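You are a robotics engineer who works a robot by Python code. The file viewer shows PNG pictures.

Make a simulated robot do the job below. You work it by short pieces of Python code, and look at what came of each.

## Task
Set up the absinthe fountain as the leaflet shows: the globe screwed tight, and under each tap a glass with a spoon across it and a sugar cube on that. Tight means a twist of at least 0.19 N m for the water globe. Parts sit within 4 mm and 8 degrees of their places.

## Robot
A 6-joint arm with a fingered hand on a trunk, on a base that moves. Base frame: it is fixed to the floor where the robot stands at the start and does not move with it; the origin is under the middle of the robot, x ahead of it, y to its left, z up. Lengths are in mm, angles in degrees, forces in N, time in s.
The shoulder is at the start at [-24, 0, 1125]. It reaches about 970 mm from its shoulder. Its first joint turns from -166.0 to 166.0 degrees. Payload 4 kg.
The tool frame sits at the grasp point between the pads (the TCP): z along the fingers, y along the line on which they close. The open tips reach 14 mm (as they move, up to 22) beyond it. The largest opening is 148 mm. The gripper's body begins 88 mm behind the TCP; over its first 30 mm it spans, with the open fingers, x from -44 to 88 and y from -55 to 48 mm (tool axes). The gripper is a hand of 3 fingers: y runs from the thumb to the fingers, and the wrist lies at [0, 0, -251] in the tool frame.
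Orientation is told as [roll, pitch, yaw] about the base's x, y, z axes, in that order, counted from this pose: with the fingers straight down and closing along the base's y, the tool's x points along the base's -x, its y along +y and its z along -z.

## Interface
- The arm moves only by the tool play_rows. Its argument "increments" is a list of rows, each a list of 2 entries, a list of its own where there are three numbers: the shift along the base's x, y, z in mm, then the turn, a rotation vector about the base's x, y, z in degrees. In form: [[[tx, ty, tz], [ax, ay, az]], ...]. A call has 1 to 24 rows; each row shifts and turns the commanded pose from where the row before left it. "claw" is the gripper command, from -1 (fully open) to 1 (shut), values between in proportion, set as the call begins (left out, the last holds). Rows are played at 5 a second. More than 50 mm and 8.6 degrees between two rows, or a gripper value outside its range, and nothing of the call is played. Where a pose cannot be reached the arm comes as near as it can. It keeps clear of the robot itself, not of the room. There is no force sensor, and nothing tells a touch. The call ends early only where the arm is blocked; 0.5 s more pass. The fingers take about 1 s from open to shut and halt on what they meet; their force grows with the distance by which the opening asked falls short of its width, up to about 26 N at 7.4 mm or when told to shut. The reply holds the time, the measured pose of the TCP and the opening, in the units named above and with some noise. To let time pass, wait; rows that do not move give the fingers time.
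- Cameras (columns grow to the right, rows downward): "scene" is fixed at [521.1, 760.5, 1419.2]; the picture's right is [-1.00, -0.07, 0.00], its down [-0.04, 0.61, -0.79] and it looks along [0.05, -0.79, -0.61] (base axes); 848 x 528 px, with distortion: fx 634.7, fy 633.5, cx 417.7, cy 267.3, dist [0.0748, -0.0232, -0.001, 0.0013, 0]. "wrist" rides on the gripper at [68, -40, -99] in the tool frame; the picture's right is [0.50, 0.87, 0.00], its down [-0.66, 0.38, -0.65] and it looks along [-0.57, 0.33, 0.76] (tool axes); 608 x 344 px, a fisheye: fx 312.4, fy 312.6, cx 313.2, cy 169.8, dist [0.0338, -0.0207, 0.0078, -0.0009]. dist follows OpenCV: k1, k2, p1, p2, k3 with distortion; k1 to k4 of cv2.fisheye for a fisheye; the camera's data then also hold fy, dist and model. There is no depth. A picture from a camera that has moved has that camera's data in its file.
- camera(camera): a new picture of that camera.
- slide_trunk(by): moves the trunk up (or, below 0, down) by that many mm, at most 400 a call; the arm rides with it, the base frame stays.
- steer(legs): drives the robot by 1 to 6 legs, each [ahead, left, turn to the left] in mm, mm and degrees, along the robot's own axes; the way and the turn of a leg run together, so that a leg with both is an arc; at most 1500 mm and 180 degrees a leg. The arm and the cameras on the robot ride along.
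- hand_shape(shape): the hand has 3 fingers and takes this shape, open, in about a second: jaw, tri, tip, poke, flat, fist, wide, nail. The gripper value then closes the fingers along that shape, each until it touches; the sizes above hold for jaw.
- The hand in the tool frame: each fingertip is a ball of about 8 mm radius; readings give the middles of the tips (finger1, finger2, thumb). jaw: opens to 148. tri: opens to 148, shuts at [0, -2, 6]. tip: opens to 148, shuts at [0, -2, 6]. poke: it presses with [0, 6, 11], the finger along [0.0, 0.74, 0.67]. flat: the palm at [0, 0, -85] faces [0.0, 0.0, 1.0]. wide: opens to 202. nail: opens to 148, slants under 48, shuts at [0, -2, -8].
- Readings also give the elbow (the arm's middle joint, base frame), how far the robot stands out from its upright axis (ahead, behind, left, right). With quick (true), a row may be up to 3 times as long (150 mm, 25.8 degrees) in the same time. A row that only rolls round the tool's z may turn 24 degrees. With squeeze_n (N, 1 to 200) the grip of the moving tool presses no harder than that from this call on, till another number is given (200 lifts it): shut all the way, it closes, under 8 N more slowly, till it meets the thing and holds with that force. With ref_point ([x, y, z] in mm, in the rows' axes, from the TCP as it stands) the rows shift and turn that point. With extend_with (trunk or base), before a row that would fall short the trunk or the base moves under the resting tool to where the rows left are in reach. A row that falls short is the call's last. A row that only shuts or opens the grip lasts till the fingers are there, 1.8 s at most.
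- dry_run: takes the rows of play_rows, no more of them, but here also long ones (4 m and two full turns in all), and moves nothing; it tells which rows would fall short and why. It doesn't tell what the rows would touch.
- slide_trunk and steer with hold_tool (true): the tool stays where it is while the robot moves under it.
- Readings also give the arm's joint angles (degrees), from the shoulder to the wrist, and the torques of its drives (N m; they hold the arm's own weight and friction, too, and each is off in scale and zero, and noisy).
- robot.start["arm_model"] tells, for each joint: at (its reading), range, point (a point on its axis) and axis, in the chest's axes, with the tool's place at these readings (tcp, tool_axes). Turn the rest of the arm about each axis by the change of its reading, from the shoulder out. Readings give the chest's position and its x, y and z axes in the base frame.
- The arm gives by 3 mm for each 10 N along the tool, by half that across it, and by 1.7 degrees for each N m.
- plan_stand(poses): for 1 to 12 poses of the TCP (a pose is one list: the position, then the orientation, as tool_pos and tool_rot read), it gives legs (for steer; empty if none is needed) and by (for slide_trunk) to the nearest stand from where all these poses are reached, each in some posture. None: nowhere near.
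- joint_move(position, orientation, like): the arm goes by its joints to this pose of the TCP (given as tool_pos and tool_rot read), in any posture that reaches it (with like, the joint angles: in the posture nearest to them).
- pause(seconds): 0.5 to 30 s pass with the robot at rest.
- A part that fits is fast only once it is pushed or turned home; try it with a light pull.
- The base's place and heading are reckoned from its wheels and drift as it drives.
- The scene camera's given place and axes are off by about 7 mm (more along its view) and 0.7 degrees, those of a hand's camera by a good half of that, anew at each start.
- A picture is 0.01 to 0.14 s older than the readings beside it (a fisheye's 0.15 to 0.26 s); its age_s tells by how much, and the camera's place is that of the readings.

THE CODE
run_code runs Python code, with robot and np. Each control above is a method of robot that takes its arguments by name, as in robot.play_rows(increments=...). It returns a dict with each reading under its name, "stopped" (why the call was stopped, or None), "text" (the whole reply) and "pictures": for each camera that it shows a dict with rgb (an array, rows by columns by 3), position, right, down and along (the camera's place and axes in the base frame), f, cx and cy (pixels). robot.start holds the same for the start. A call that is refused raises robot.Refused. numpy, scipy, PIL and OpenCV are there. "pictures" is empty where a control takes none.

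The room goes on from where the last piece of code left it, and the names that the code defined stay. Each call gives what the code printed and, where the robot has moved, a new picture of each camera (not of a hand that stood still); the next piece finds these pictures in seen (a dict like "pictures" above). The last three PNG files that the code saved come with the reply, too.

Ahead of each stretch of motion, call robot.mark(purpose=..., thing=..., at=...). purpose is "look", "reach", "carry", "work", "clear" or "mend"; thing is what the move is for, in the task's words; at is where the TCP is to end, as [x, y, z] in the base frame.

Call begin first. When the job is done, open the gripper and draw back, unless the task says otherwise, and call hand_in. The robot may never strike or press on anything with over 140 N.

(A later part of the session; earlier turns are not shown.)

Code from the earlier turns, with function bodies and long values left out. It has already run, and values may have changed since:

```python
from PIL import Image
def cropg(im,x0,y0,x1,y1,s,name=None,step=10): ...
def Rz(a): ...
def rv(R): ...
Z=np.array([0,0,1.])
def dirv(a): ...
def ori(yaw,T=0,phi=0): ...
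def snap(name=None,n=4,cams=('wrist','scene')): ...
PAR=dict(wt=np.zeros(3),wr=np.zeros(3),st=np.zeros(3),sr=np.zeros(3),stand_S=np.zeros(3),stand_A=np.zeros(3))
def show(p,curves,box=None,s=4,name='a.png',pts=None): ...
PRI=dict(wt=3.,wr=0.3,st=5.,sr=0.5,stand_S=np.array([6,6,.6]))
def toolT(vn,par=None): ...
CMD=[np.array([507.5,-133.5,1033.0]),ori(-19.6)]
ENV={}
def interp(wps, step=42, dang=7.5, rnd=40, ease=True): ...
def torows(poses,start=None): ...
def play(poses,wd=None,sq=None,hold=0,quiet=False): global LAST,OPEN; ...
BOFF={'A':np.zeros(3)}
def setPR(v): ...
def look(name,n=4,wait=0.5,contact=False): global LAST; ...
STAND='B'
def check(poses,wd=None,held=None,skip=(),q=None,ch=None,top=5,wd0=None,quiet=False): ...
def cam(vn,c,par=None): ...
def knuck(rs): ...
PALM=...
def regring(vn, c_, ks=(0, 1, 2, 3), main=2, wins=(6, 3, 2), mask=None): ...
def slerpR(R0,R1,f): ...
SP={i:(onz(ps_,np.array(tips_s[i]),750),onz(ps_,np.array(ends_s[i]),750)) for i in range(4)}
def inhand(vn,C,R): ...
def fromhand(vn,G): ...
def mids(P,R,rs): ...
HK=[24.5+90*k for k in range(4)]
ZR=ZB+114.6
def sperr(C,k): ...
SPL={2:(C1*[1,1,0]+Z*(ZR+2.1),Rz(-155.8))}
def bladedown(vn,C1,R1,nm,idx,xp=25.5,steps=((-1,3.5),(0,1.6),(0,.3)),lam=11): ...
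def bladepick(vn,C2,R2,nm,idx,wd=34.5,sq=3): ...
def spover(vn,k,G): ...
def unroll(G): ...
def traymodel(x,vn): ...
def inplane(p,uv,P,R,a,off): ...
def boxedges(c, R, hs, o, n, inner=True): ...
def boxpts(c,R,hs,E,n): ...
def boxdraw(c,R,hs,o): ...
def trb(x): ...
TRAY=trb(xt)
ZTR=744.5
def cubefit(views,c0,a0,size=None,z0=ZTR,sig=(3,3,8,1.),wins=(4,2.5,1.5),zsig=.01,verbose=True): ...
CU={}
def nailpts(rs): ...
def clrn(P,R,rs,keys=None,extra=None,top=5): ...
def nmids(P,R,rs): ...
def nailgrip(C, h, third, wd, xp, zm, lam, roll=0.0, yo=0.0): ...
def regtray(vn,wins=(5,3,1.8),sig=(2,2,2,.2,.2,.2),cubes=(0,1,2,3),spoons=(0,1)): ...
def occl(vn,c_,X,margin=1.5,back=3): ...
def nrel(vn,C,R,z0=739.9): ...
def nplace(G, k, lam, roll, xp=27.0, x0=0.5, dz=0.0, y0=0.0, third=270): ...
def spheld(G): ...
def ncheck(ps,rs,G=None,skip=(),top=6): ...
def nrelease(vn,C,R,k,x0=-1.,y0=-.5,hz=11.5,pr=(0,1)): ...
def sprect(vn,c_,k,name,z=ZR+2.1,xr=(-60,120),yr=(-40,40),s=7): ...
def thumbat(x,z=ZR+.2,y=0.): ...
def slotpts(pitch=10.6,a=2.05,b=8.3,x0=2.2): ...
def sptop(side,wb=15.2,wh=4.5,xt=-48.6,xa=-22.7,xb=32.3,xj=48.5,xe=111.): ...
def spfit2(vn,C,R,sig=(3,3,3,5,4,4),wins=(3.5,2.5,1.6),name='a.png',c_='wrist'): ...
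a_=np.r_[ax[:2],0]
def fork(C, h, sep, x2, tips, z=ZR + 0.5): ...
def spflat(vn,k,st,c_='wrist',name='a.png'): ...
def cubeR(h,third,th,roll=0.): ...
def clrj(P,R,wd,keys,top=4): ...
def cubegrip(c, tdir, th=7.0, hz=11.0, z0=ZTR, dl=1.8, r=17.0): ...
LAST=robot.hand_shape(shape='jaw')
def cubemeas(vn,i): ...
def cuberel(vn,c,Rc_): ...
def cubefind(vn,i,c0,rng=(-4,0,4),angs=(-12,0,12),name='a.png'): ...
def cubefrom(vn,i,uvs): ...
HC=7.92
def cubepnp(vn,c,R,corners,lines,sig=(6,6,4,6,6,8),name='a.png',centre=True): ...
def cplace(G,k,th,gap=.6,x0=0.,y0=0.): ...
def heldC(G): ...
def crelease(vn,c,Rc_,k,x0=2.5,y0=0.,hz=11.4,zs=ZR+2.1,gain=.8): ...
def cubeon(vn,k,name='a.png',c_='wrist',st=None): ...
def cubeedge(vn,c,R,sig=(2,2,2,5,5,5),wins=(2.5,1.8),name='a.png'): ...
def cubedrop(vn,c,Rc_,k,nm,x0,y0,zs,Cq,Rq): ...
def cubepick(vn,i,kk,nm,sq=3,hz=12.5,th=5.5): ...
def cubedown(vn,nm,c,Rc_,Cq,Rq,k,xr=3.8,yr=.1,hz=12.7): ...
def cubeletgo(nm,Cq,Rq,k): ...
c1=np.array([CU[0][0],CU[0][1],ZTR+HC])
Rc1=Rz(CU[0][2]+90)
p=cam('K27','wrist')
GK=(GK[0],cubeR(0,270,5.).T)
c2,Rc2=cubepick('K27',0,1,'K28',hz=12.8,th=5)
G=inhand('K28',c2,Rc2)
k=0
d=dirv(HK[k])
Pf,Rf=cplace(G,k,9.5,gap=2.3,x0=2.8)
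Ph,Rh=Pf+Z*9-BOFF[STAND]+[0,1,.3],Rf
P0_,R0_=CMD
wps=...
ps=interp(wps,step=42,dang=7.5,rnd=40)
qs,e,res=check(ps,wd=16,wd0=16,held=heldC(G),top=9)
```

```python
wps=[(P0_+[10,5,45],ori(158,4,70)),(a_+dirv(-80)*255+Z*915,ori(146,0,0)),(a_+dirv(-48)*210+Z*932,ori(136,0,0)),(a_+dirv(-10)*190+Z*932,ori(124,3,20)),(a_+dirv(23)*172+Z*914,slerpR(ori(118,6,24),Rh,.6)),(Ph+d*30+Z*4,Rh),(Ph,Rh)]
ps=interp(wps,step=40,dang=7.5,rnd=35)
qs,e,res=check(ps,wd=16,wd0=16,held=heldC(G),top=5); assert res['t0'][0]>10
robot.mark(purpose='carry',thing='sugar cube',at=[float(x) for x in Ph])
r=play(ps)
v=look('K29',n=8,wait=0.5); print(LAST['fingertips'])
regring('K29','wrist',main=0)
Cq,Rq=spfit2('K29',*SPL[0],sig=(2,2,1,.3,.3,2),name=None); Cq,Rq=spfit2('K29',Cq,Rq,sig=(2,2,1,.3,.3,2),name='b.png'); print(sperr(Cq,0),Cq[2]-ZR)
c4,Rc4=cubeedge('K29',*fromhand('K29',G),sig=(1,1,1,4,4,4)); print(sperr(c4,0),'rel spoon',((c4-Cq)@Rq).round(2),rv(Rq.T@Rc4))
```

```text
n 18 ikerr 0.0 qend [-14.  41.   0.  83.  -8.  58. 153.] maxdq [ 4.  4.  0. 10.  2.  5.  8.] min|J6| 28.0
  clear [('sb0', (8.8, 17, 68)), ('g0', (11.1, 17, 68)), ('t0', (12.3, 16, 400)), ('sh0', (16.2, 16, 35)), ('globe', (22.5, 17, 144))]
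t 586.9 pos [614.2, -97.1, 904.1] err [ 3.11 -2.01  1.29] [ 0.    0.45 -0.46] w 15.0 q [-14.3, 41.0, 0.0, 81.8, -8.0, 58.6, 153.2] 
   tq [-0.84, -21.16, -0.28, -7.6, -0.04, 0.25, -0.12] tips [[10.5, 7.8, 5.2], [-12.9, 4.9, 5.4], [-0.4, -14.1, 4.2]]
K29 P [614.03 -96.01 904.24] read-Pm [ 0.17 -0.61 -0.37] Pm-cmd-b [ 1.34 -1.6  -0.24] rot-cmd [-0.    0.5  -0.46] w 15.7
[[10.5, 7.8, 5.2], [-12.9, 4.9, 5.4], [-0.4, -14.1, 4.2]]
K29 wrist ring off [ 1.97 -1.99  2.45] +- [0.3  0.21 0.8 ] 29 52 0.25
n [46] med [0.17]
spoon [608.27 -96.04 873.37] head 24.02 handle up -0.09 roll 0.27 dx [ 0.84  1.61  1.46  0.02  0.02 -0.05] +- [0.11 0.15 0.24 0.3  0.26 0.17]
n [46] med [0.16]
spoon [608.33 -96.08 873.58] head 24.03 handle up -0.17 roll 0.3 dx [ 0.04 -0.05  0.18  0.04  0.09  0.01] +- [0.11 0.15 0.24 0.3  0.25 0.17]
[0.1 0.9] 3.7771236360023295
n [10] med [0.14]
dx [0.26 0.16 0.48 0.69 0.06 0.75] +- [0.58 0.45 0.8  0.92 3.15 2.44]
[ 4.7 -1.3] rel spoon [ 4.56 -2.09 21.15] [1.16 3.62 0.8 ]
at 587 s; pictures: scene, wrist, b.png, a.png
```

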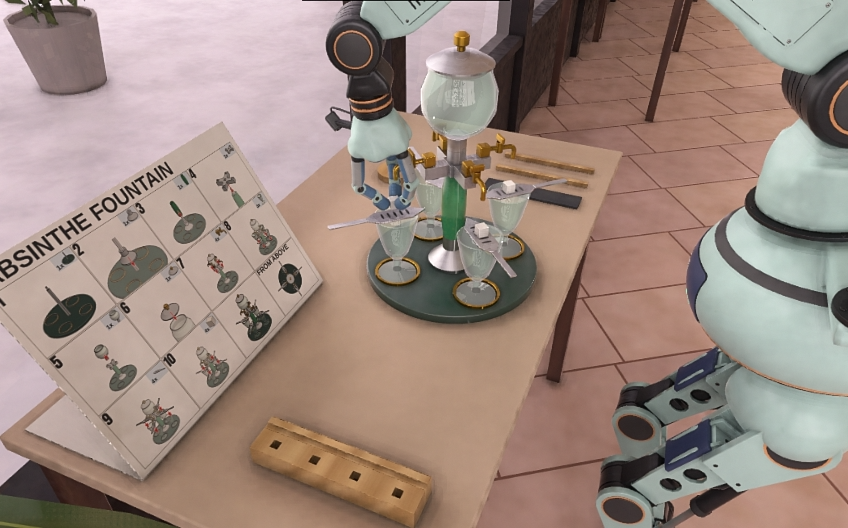

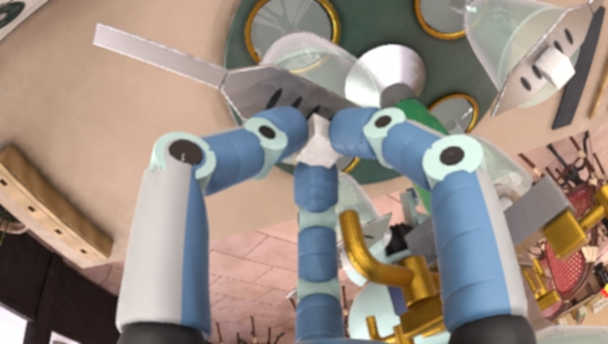

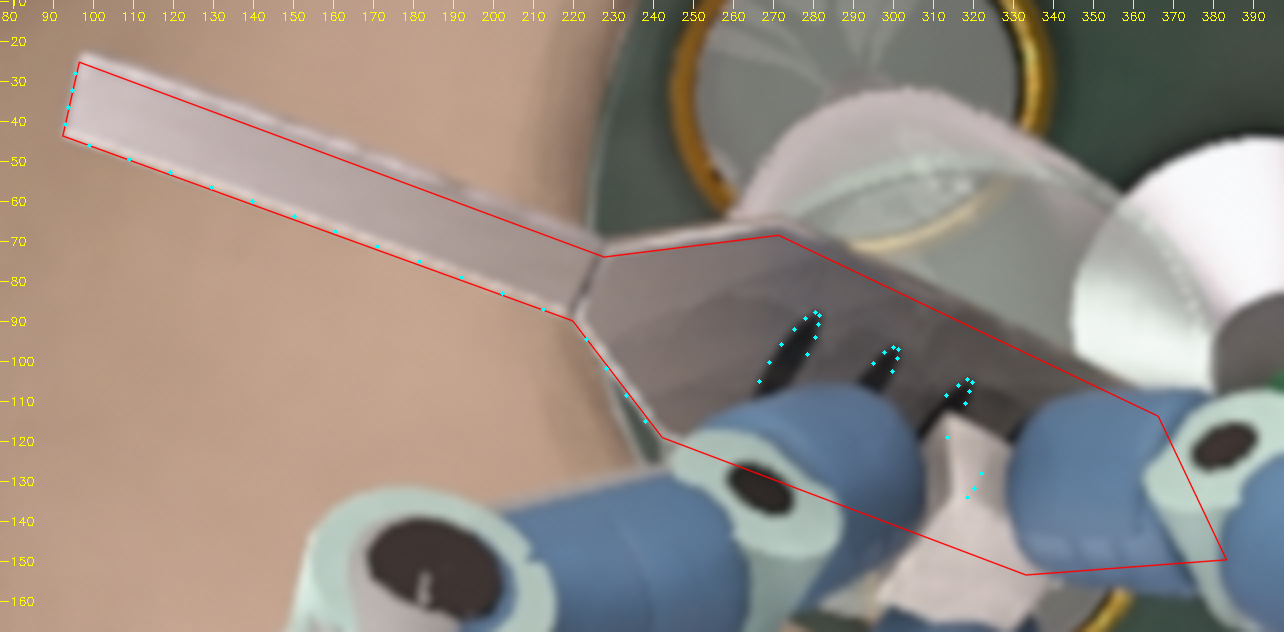

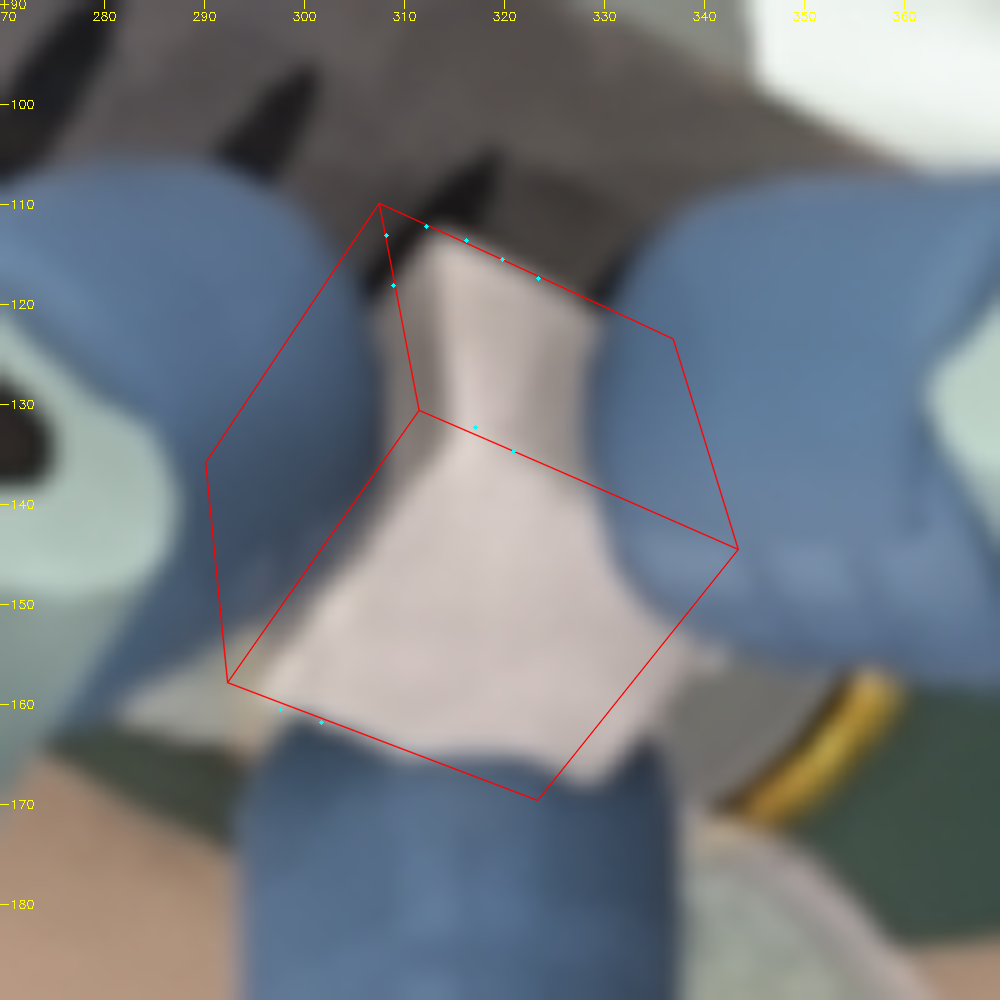

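```python
v=look('K30',n=12,wait=0); PAR['e_K30']=PAR['e_K29']-np.array([.9,-.3,1.7,0,0,0]); print(LAST['fingertips'])
p=cam('K30','wrist'); im=p['rgb'].astype(float); g=np.clip((im-120)*2.6,0,255).astype(np.uint8)
Image.fromarray(np.hstack([cropg(p['rgb'],285,100,355,180,10),cropg(g,285,100,355,180,10)])).save('a.png')
```

```text
K30 P [614.03 -96.01 904.24] read-Pm [ 0.17 -0.61 -0.37] Pm-cmd-b [ 1.34 -1.6  -0.24] rot-cmd [-0.    0.5  -0.46] w 15.7
[[10.5, 7.8, 5.2], [-12.9, 4.9, 5.4], [-0.4, -14.1, 4.2]]
at 587 s; pictures: a.png
```

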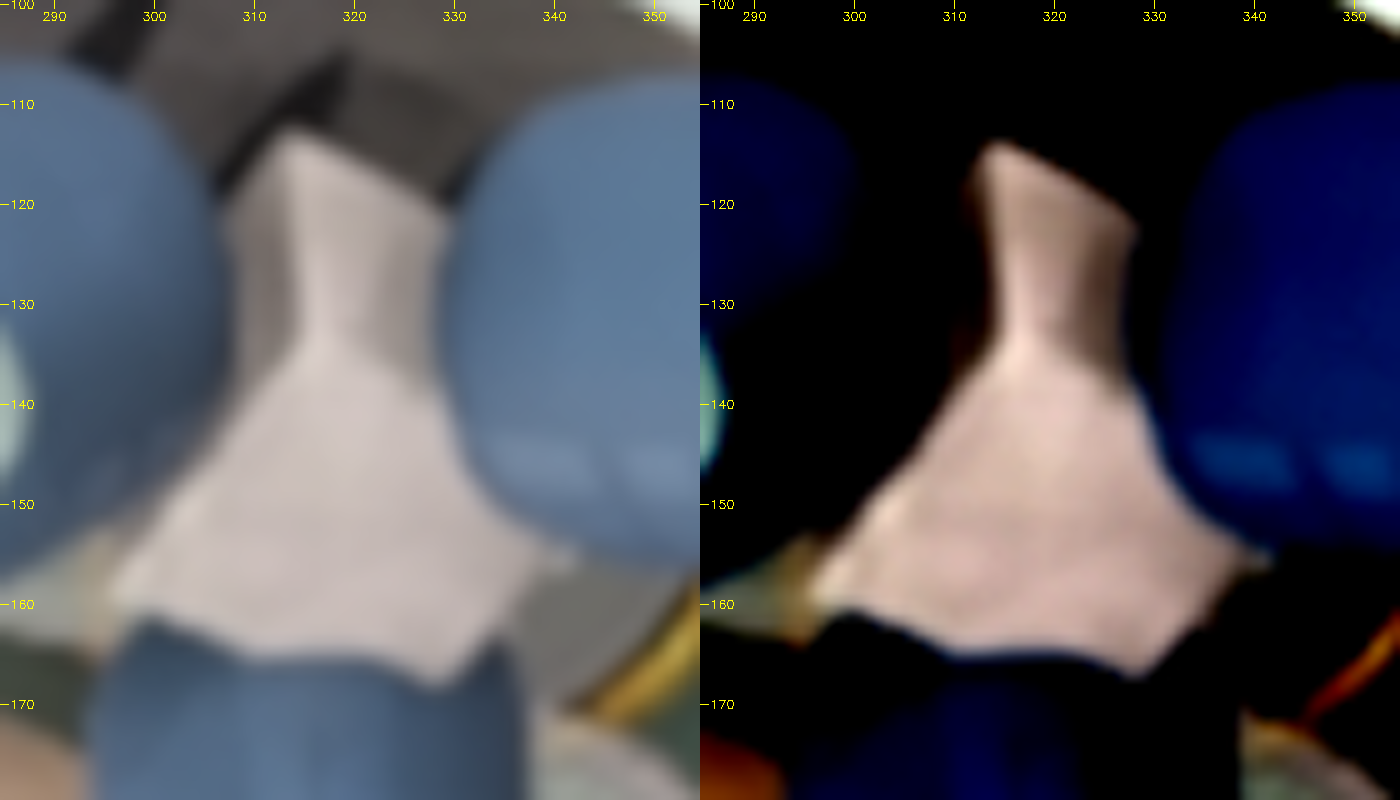

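```python
OBS=([((1,-1,1),(315.2,132.5)),((1,1,1),(294.3,159)),((1,-1,-1),(313.2,111.3))],[((-1,-1,1),(-1,1,1),(338,157.5)),((-1,-1,1),(-1,1,1),(330.5,167)),((1,-1,1),(-1,-1,1),(327,139)),((1,1,1),(-1,1,1),(308,165)),((1,1,1),(-1,1,1),(301,161.7)),((1,-1,-1),(-1,-1,-1),(328,120.3)),((1,-1,1),(1,1,1),(305,145.5))])
Cq,Rq=spfit2('K30',*SPL[0],sig=(2,2,1.5,.3,.3,2),name=None); Cq,Rq=spfit2('K30',Cq,Rq,sig=(2,2,1.5,.3,.3,2),name=None); print(sperr(Cq,0),Cq[2]-ZR)
c4,Rc4=cubepnp('K30',*fromhand('K30',G),*OBS,sig=(3,3,2,8,8,10)); cuberel('K30',c4,Rc4); print('rel spoon',((c4-Cq)@Rq).round(2),rv(Rq.T@Rc4))
```

```text
n [46] med [0.16]
spoon [607.41 -95.76 871.84] head 24.02 handle up -0.16 roll 0.27 dx [ 0.17  2.21 -0.1   0.03  0.09 -0.06] +- [0.11 0.16 0.25 0.3  0.26 0.17]
n [47] med [0.17]
spoon [607.45 -95.78 872.  ] head 24.05 handle up -0.28 roll 0.31 dx [ 0.02 -0.02  0.11  0.05  0.12  0.03] +- [0.11 0.16 0.25 0.3  0.26 0.17]
[-0.6  1.5] 2.1964413501302715
dx [-1.25 -0.1   1.7  -0.82  3.12 -1.51] +- [0.4  0.34 0.59 1.09 1.3  1.25] res [-0.1  0.3  0.1 -0.4 -0.4  0.7  0.6 -0.6  0.3  0.1 -0.   0.4 -0.1 -0. ]
middles from cube centre [[-5.7, -11.8, 6.2], [-4.3, 11.8, 5.8], [15.5, 0.5, 6.0]] nominal [[-4.5, -12.5, 5.3], [-6.3, 10.7, 5.3], [15.4, 0.1, 4.2]]
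rel spoon [ 3.07 -2.35 22.35] [-0.44  6.58 -1.42]
at 587 s; pictures: a.png
```

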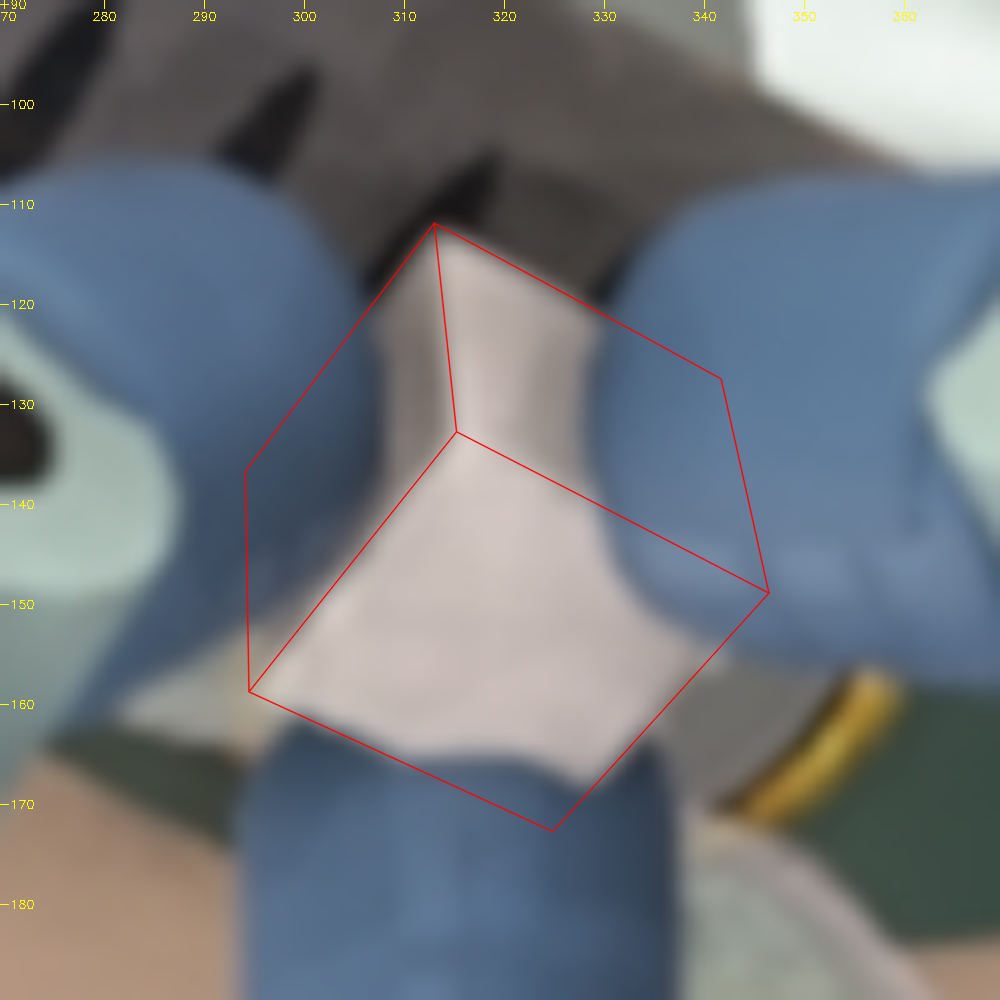

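```python
G=inhand('K30',c4,Rc4); o=sperr(Cq,0)
Pr,Rr=crelease('K30',c4,Rz(2.0)@Rc4,0,x0=o[0]+3.8,y0=o[1]+.2,hz=12.7,zs=Cq[2],gain=1.)
robot.mark(purpose='carry',thing='sugar cube',at=[float(x) for x in Pr]); P0_,R0_=CMD
play([(P0_+(Pr-P0_)*np.array([a,a,b]),slerpR(R0_,Rr,a)) for a,b in((.7,.5),(1,.85),(1,1))])
look('K31',n=10,wait=0.5); PAR['e_K31']=PAR['e_K30'].copy(); print(LAST['fingertips'])
Cq,Rq=spfit2('K31',Cq,Rq,sig=(2,2,1.5,.3,.3,2),name=None); Cq,Rq=spfit2('K31',Cq,Rq,sig=(2,2,1.5,.3,.3,2),name=None); print(sperr(Cq,0))
c5,Rc5=fromhand('K31',G); print('rel spoon',((c5-Cq)@Rq).round(2),rv(Rq.T@Rc5))
Pn,Rn=toolT('K31'); print('thumb over spoon',[(mids(Pn,Rn,[r_]*3)[2,2]-Cq[2]).round(1) for r_ in (15.6,20.5)],clrj(Pn,Rn,26,('t0',)))
p=cam('K31','wrist'); show(p,boxdraw(c5,Rc5,np.full(3,HC),p['position']),box=[270,90,370,190],s=10);
```

```text
shift [ -0.51   2.67 -10.85] turn -0.1 gap 2.6
t 588.3 pos [613.5, -93.1, 894.2] err [ 2.91 -0.68  2.24] [-0.04  0.54 -0.33] w 15.6 q [-14.6, 41.9, 0.0, 82.1, -8.1, 57.5, 153.6] 
   tq [-0.48, -21.89, -0.1, -7.26, -0.01, 0.2, -0.06] tips [[11.2, 5.8, 4.4], [-11.8, 6.8, 5.3], [-0.4, -14.1, 4.2]]
K31 P [613.02 -92.8  894.06] read-Pm [ 0.29 -0.15  0.03] Pm-cmd-b [ 0.62 -0.83  0.7 ] rot-cmd [-0.03  0.51 -0.39] w 15.6
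[[11.2, 5.8, 4.4], [-11.8, 6.8, 5.3], [-0.4, -14.1, 4.2]]
n [33] med [0.15]
spoon [607.53 -95.07 872.75] head 24.0 handle up -0.17 roll 0.25 dx [ 0.36  0.61  0.79 -0.06 -0.11 -0.05] +- [0.12 0.17 0.25 0.3  0.27 0.19]
n [33] med [0.13]
spoon [607.49 -95.05 872.69] head 23.96 handle up -0.08 roll 0.2 dx [-0.03  0.01 -0.04 -0.06 -0.09 -0.04] +- [0.13 0.17 0.25 0.3  0.27 0.19]
[-0.3  2.2]
rel spoon [ 3.2   0.27 11.44] [-0.35  6.8  -1.39]
thumb over spoon [np.float64(13.5), np.float64(12.7)] [(9.7, 't0', [0.0, 43.0, -86.0])]
at 589 s; pictures: scene, wrist, a.png
```

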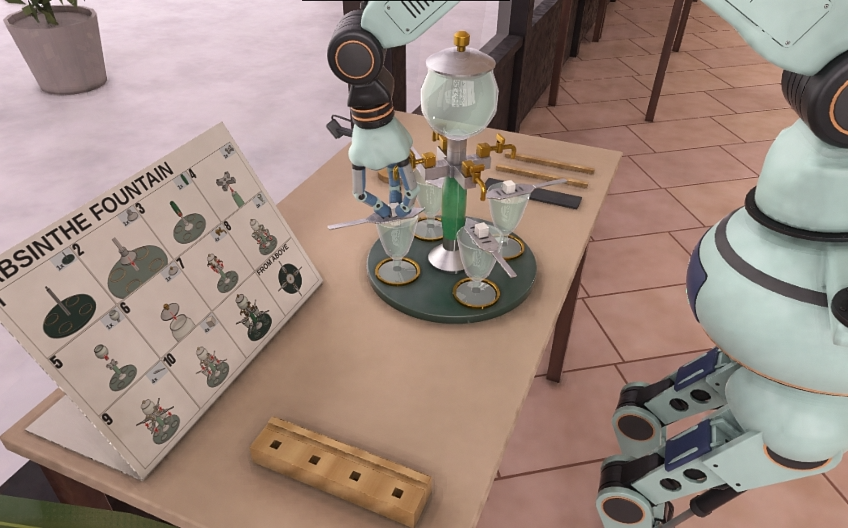

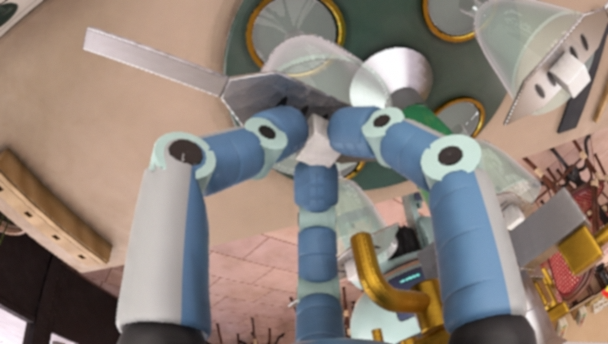

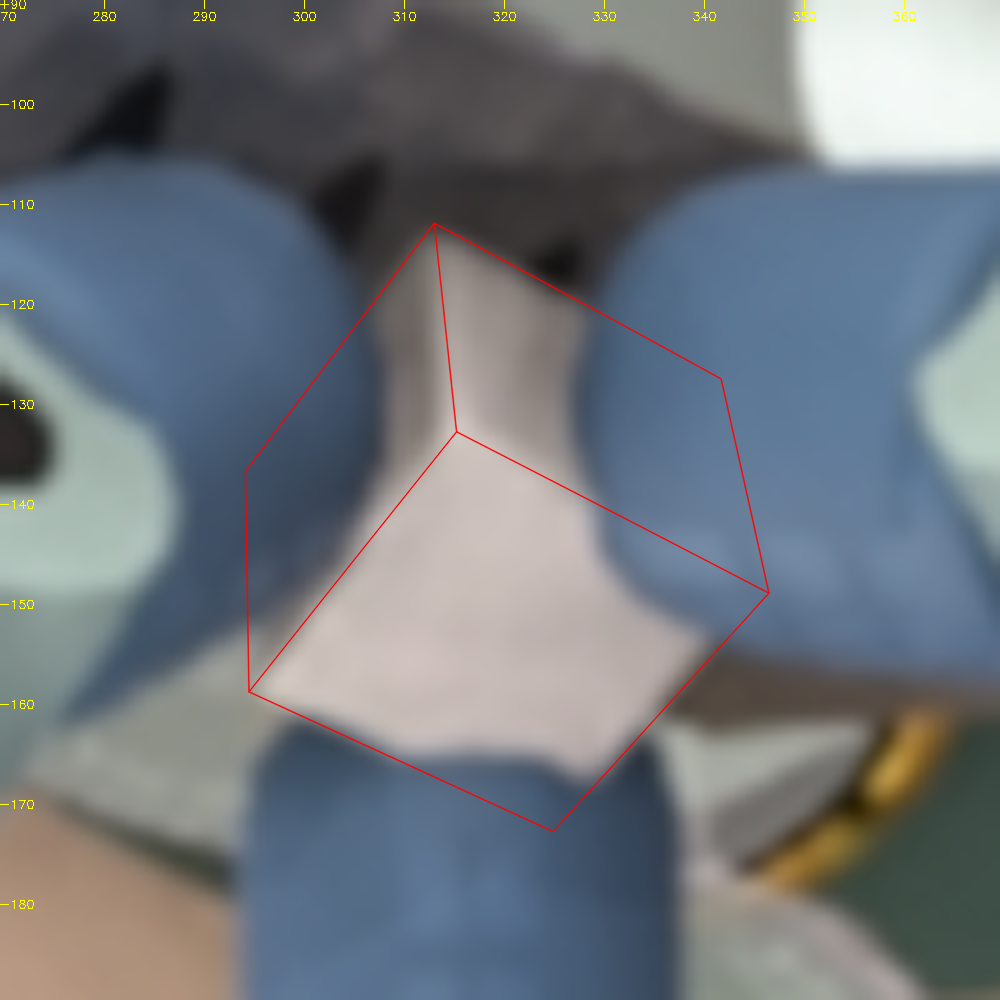

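```python
Cq,Rq=cubeletgo('K32',Cq-Z*.7,Rq,0)
```

```text
[[18.0, 10.4, 6.5], [-17.8, 10.0, 5.8], [0.5, -20.9, 6.4]] 590.0
t 591.1 pos [613.6, -93.2, 913.8] err [ 3.01 -0.78  2.84] [-0.04  0.54 -0.33] w 24.9 q [-14.6, 40.1, 0.0, 81.9, -7.9, 59.4, 153.3] 
   tq [-0.69, -20.73, 0.09, -7.51, 0.01, 0.26, -0.11] tips [[18.0, 10.4, 6.5], [-17.8, 10.0, 5.8], [0.5, -20.9, 6.4]]
K32 P [613.16 -93.24 912.73] read-Pm [0.19 0.48 0.8 ] Pm-cmd-b [ 0.82 -1.46  0.23] rot-cmd [-0.04  0.53 -0.31] w 24.9
K32 wrist ring off [ 1.72 -2.09  1.69] +- [0.34 0.24 0.9 ] 24 57 0.27
K32 scene ring off [ 0.39  1.   -0.03] +- [0.22 0.46 0.29] 68 203 0.11
n [55] med [0.24]
spoon [608.25 -95.59 872.35] head 23.93 handle up 0.07 roll 0.17 dx [ 0.47 -0.81  0.42 -0.03 -0.15 -0.03] +- [0.11 0.17 0.26 0.29 0.26 0.18]
spoon off [0.2 1.4] 2.5531236002125297
cube on 0 off [-1.1  2.5] turn 2.4 score 24.7
n [38] med [0.29]
rel spoon [-1.06  0.94  7.88] 2.3819016058136313
at 592 s; pictures: scene, wrist, a.png
```

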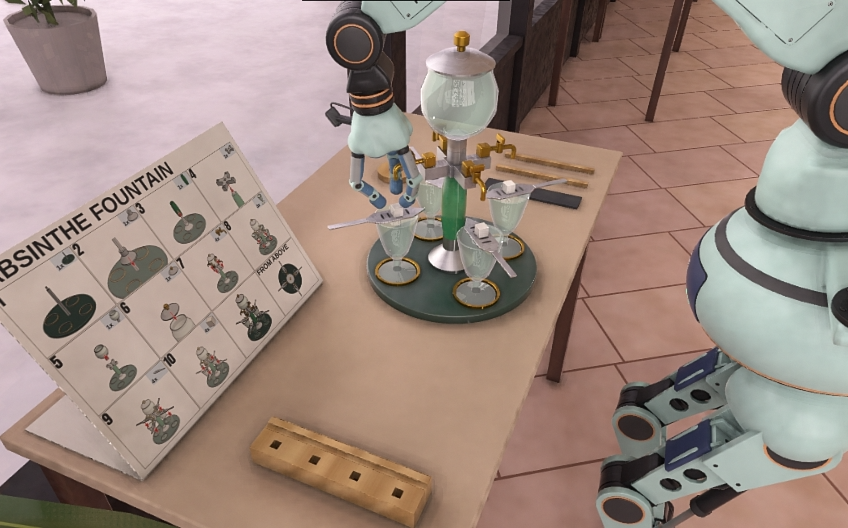

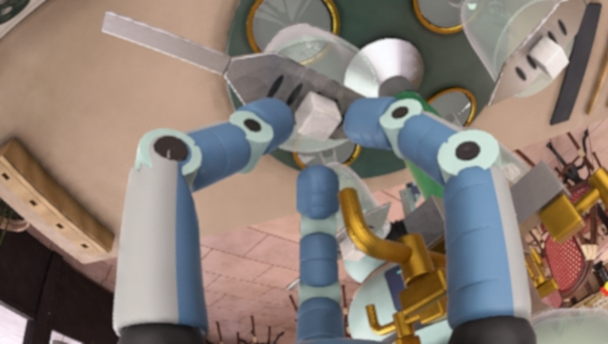

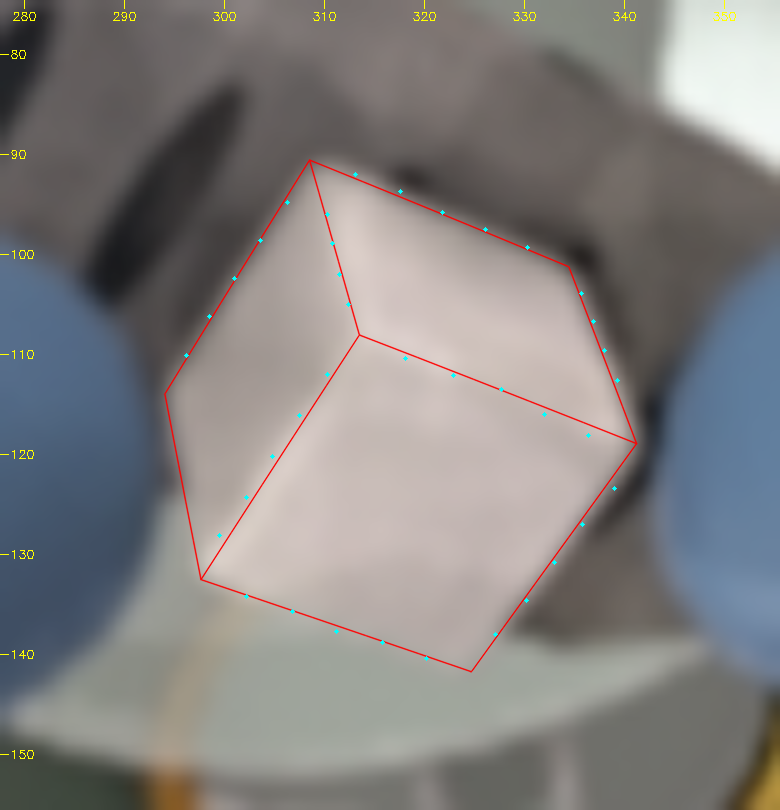

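```python
v=look('K33',n=14,wait=0); PAR['e_K33']=PAR['e_K32'].copy(); regring('K33','scene',main=0)
Cq,Rq=spfit2('K33',Cq,Rq,sig=(2,2,1,.3,.3,2),name=None)
for sz in (15.5,15.75,16.):
    x,bx,uv=cubefit([('K33','wrist',1)],ENV['su0'][1][:2],HK[0]+2.4,size=sz,z0=Cq[2],wins=(2.5,1.8,1.5)); print(sz,'rel spoon',((bx[0]-Cq)@Rq).round(2))
a=sprect('K33','wrist',0,None,z=Cq[2],xr=(-45,45),yr=(-25,25),s=12); b=sprect('K33','scene',0,None,xr=(-45,45),yr=(-25,25),s=12); Image.fromarray(np.vstack([a,b])).save('b.png')
```

```text
K33 P [613.16 -93.24 912.73] read-Pm [0.19 0.48 0.8 ] Pm-cmd-b [ 0.82 -1.46  0.23] rot-cmd [-0.04  0.53 -0.31] w 24.9
K33 scene ring off [ 0.39  1.   -0.03] +- [0.22 0.46 0.29] 68 203 0.11
n [54] med [0.25]
spoon [608.23 -95.58 872.33] head 23.88 handle up 0.15 roll 0.15 dx [-0.02  0.    0.   -0.01 -0.08 -0.05] +- [0.11 0.17 0.25 0.29 0.25 0.18]
n [39] med [0.5]
15.5 rel spoon [-0.98  0.87  7.75]
n [38] med [0.31]
15.75 rel spoon [-1.04  0.96  7.88]
n [38] med [0.27]
16.0 rel spoon [-0.93  0.92  8.  ]
at 592 s; pictures: b.png
```

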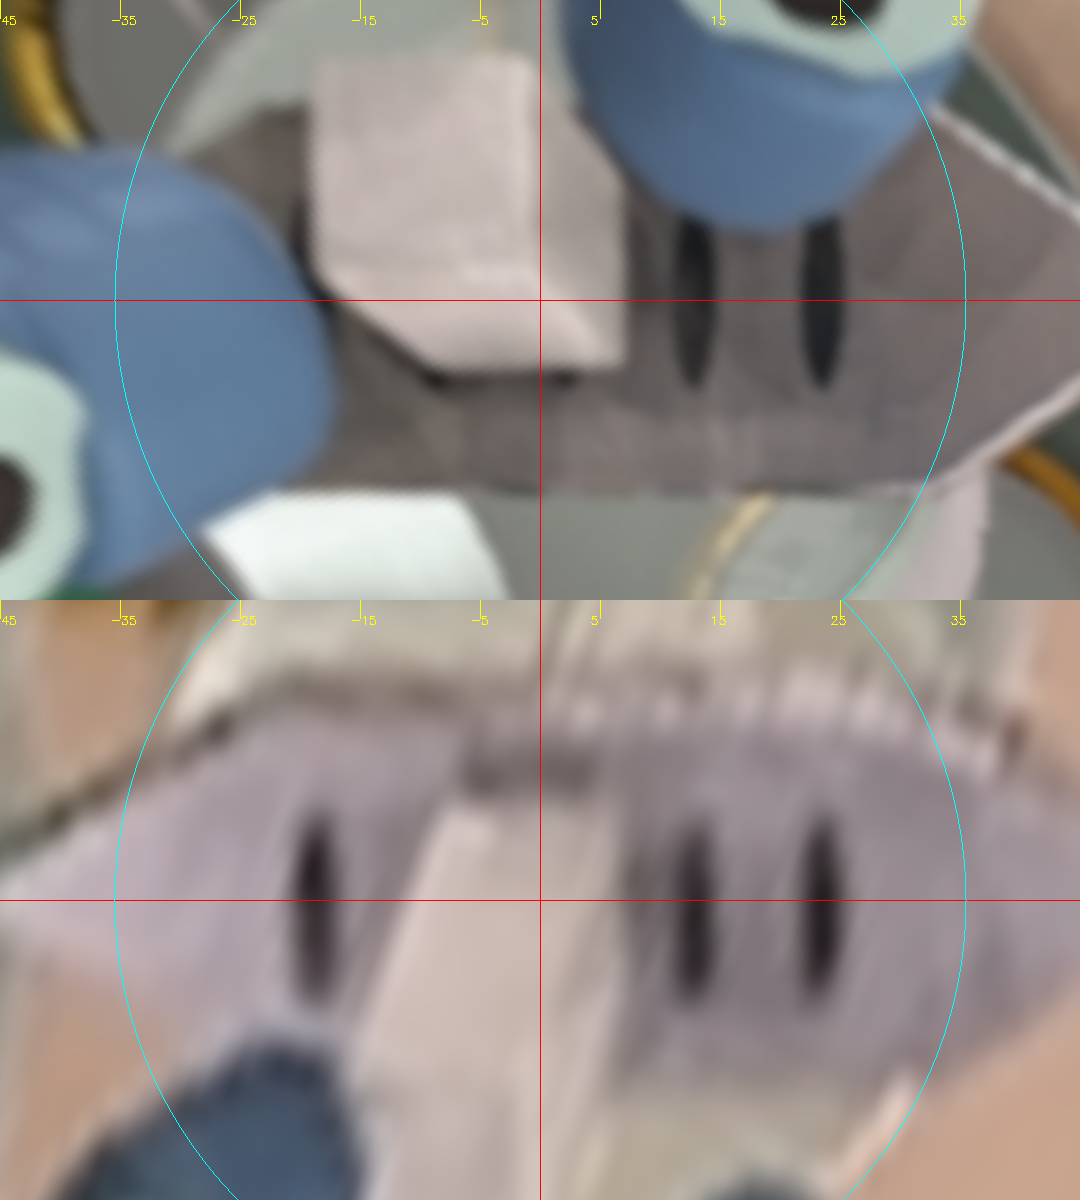

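```python
import inspect
from PIL import Image
r=robot.camera(camera='scene')
im=r['pictures']['scene']['rgb']
Image.fromarray(im).resize((1696,1056),Image.LANCZOS).save('s_now.png')
print(STAND, BOFF[STAND], list(ENV.keys()))
P0=CMD[0].copy()
print('r',np.linalg.norm((P0-a_)[:2]), np.degrees(np.arctan2(*(P0-a_)[[1,0]])))
H_=np.vstack([PALM,knuck([23]*3)])
for name,wps in dict(
 A=[(a_+dirv(24.5)*165+Z*918,ori(116,4,24.5)),(a_+dirv(15)*200+Z*990,ori(108,0,0))],
 B=[(a_+dirv(23)*172+Z*914,ori(114,2,24.5)),(a_+dirv(-10)*190+Z*932,ori(81,0,0)),(a_+dirv(-48)*215+Z*960,ori(45,0,0)),(a_+dirv(-80)*290+Z*1000,ori(20,0,0))],
 C=[(a_+dirv(24.5)*170+Z*918,ori(116,3,24.5)),(a_+dirv(24.5)*205+Z*1010,ori(116,0,0))],
).items():
    ps=interp(wps); print(name); check(ps,wd=26,wd0=26,held=H_,top=7)
```

```text
B [2.  0.2 1.6] ['table', 'base', 'rod', 'stand', 'leaflet', 'bell', 'col', 'crossA', 'crossB', 'globe', 'lid', 'rack', 'ridge', 't2', 't1', 't0', 't3', 'tray', 'ring0', 'ring1', 'ring2', 'ring3', 'g2', 'g3', 'g0', 'g1', 'sb2', 'sh2', 'rails', 'sb3', 'sh3', 'sb1', 'sh1', 'sb0', 'sh0', 'su3', 'su2', 'su1', 'su0']
r 104.21599622015185 26.83504928885178
A
n 5 ikerr 0.0 qend [-14.  44.   0.  59.  -2.  69. 157.] maxdq [1. 2. 0. 6. 2. 4. 2.] min|J6| 59.0
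  clear [('t0', (14.3, 0, 398)), ('su0', (16.2, 0, 23)), ('sh0', (23.1, 0, 35)), ('sb0', (23.4, 0, 35)), ('g0', (27.8, 0, 35)), ('globe', (37.1, 0, 42)), ('crossA', (44.6, 0, 394))]
B
n 16 ikerr 198.9 qend [ 20.  43.   0.  60.   3.  70. 172.] maxdq [4. 2. 0. 5. 3. 2. 5.] min|J6| 57.0
  clear [('su0', (15.1, 0, 23)), ('t0', (16.3, 0, 398)), ('sh0', (22.1, 0, 35)), ('sb0', (22.5, 0, 35)), ('g0', (27.7, 0, 35)), ('globe', (38.3, 0, 143)), ('crossA', (47.0, 0, 394))]
C
n 5 ikerr 0.0 qend [-17.  42.   0.  61.  -2.  70. 152.] maxdq [1. 2. 0. 6. 2. 5. 1.] min|J6| 59.0
  clear [('t0', (15.0, 0, 398)), ('su0', (16.8, 0, 23)), ('sh0', (23.4, 0, 35)), ('sb0', (23.8, 0, 35)), ('g0', (29.0, 0, 35)), ('globe', (38.8, 0, 42)), ('crossA', (46.7, 0, 394))]
at 592 s; pictures: s_now.png
```

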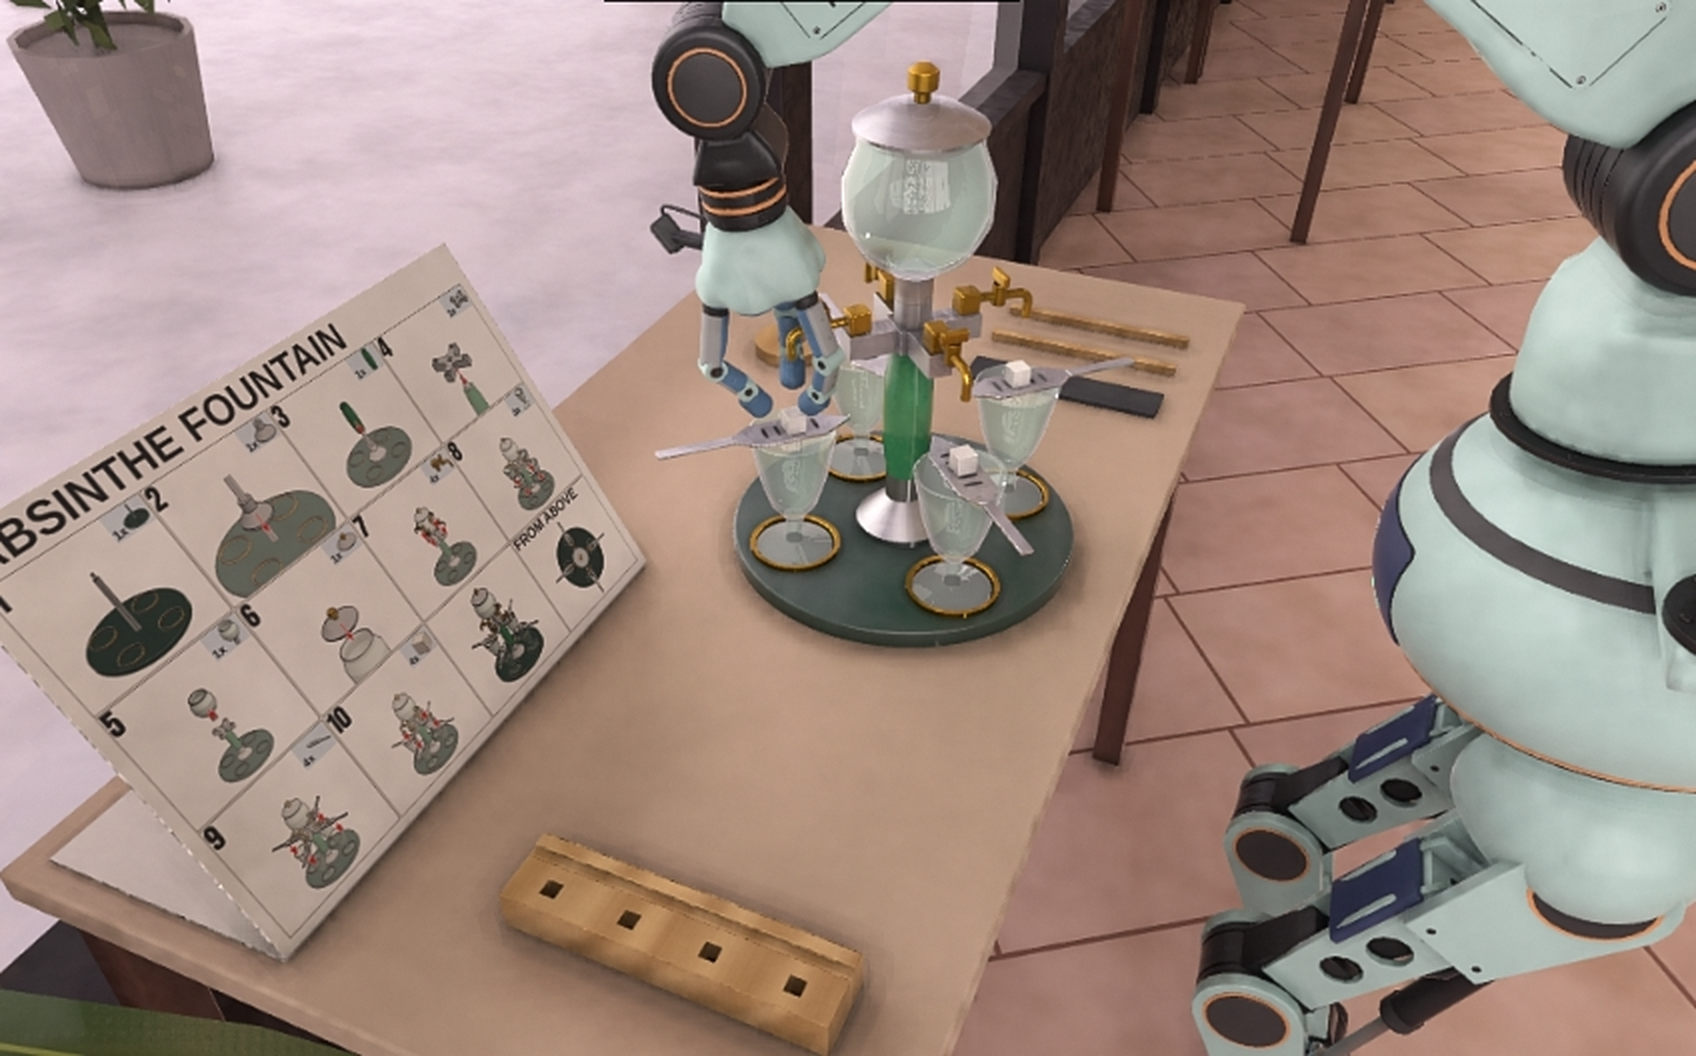

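```python
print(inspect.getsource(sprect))
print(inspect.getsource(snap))
r=robot.camera(camera='wrist')
im=r['pictures']['wrist']['rgb']
Image.fromarray(im).resize((1824,1032),Image.LANCZOS).save('w_now.png')
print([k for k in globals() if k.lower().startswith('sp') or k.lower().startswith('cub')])
```

```text
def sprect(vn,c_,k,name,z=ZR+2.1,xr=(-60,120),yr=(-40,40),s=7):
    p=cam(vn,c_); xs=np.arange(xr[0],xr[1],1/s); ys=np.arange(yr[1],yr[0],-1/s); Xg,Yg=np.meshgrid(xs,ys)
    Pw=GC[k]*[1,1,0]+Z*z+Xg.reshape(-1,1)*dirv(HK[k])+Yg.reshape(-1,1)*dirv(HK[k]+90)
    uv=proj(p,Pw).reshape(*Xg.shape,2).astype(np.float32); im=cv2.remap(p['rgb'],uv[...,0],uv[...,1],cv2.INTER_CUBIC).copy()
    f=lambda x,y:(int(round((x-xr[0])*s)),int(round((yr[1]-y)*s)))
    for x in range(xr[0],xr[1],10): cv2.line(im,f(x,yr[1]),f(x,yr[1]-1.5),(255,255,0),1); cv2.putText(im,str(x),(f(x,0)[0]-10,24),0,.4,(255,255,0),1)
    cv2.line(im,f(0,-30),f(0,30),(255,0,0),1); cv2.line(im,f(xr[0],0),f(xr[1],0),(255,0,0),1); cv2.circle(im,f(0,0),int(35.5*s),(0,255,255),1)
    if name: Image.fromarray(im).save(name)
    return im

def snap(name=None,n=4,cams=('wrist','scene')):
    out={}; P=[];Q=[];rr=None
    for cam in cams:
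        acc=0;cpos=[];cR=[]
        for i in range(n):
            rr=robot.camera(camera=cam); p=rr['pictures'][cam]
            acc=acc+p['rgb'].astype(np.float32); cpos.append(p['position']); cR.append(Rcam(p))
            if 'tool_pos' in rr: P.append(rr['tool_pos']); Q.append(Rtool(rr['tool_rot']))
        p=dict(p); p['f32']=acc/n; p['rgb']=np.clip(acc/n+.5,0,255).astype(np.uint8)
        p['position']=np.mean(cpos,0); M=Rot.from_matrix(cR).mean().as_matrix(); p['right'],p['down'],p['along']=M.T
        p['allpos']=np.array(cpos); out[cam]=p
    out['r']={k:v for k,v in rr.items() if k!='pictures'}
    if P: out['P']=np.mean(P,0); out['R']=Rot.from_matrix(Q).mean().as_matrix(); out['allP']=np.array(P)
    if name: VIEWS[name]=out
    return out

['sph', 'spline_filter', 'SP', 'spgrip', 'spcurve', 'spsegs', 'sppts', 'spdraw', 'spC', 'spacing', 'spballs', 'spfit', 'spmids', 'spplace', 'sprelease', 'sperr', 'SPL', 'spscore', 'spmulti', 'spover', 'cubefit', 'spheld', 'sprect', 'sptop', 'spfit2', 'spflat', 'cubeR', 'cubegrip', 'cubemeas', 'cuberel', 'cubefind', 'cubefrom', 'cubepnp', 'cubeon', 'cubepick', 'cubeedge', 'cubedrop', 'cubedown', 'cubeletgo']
at 592 s; pictures: w_now.png
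```

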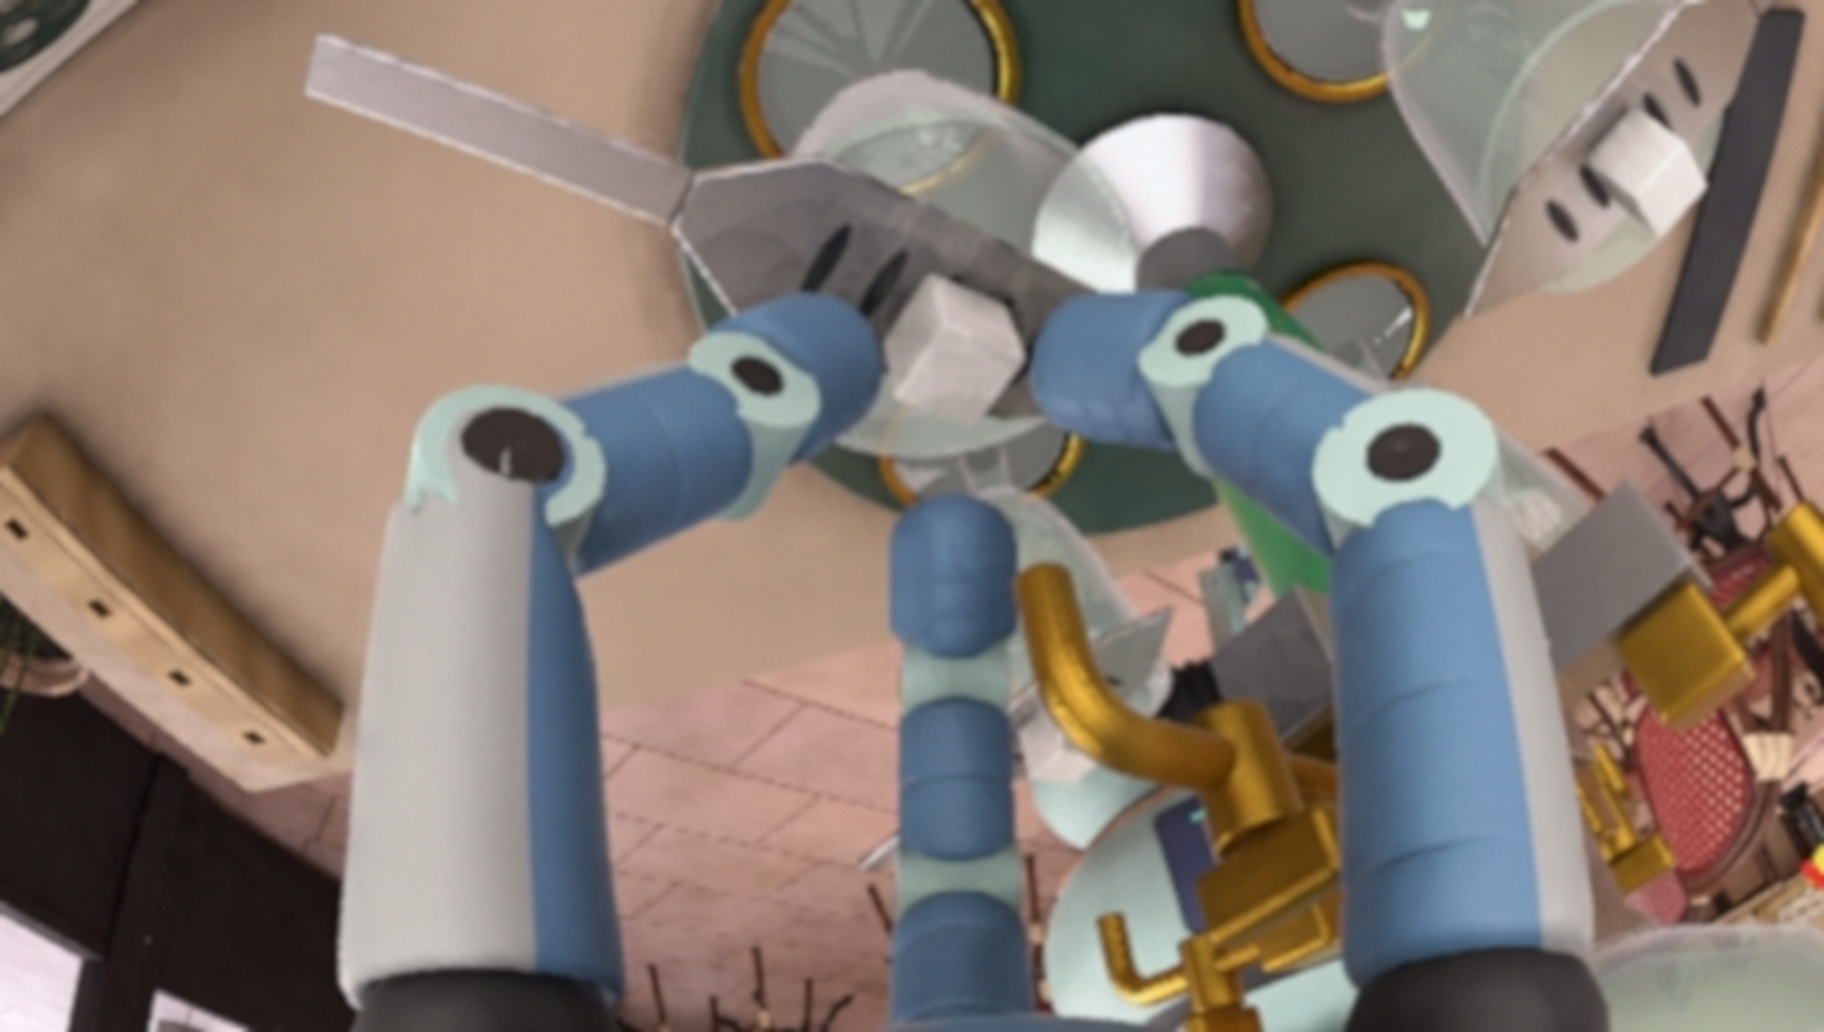

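```python
v=snap('F0',12); v['stand']=STAND; v['cmd']=tuple(CMD); v['contact']=False; v['last']={k:x for k,x in LAST.items() if k!='pictures'}; setPR(v)
PAR['e_F0']=np.zeros(6); PRI['e_F0']=np.array([.45,.45,.45,.06,.06,.06])
def st(im):
    a=im.astype(np.float32); lo,hi=np.percentile(a,1),np.percentile(a,99.5); return np.clip((a-lo)/(hi-lo)*255,0,255).astype(np.uint8)
i1=sprect('F0','wrist',0,None,xr=(-40,50),yr=(-25,25),s=16)
i2=sprect('F0','scene',0,None,xr=(-40,50),yr=(-25,25),s=16)
Image.fromarray(np.vstack([i1,i2])).save('rect0.png')
print(SP if not callable(SP) else '')
```

```text
{0: (array([ 411.96, -470.77,  750.  ]), array([ 357.07, -621.84,  750.  ])), 1: (array([ 363.71, -453.52,  750.  ]), array([ 309.54, -605.44,  750.  ])), 2: (array([ 316.79, -435.76,  750.  ]), array([ 262.34, -588.34,  750.  ])), 3: (array([ 270.12, -418.43,  750.  ]), array([ 215.99, -570.58,  750.  ]))}
at 592 s; pictures: rect0.png
```

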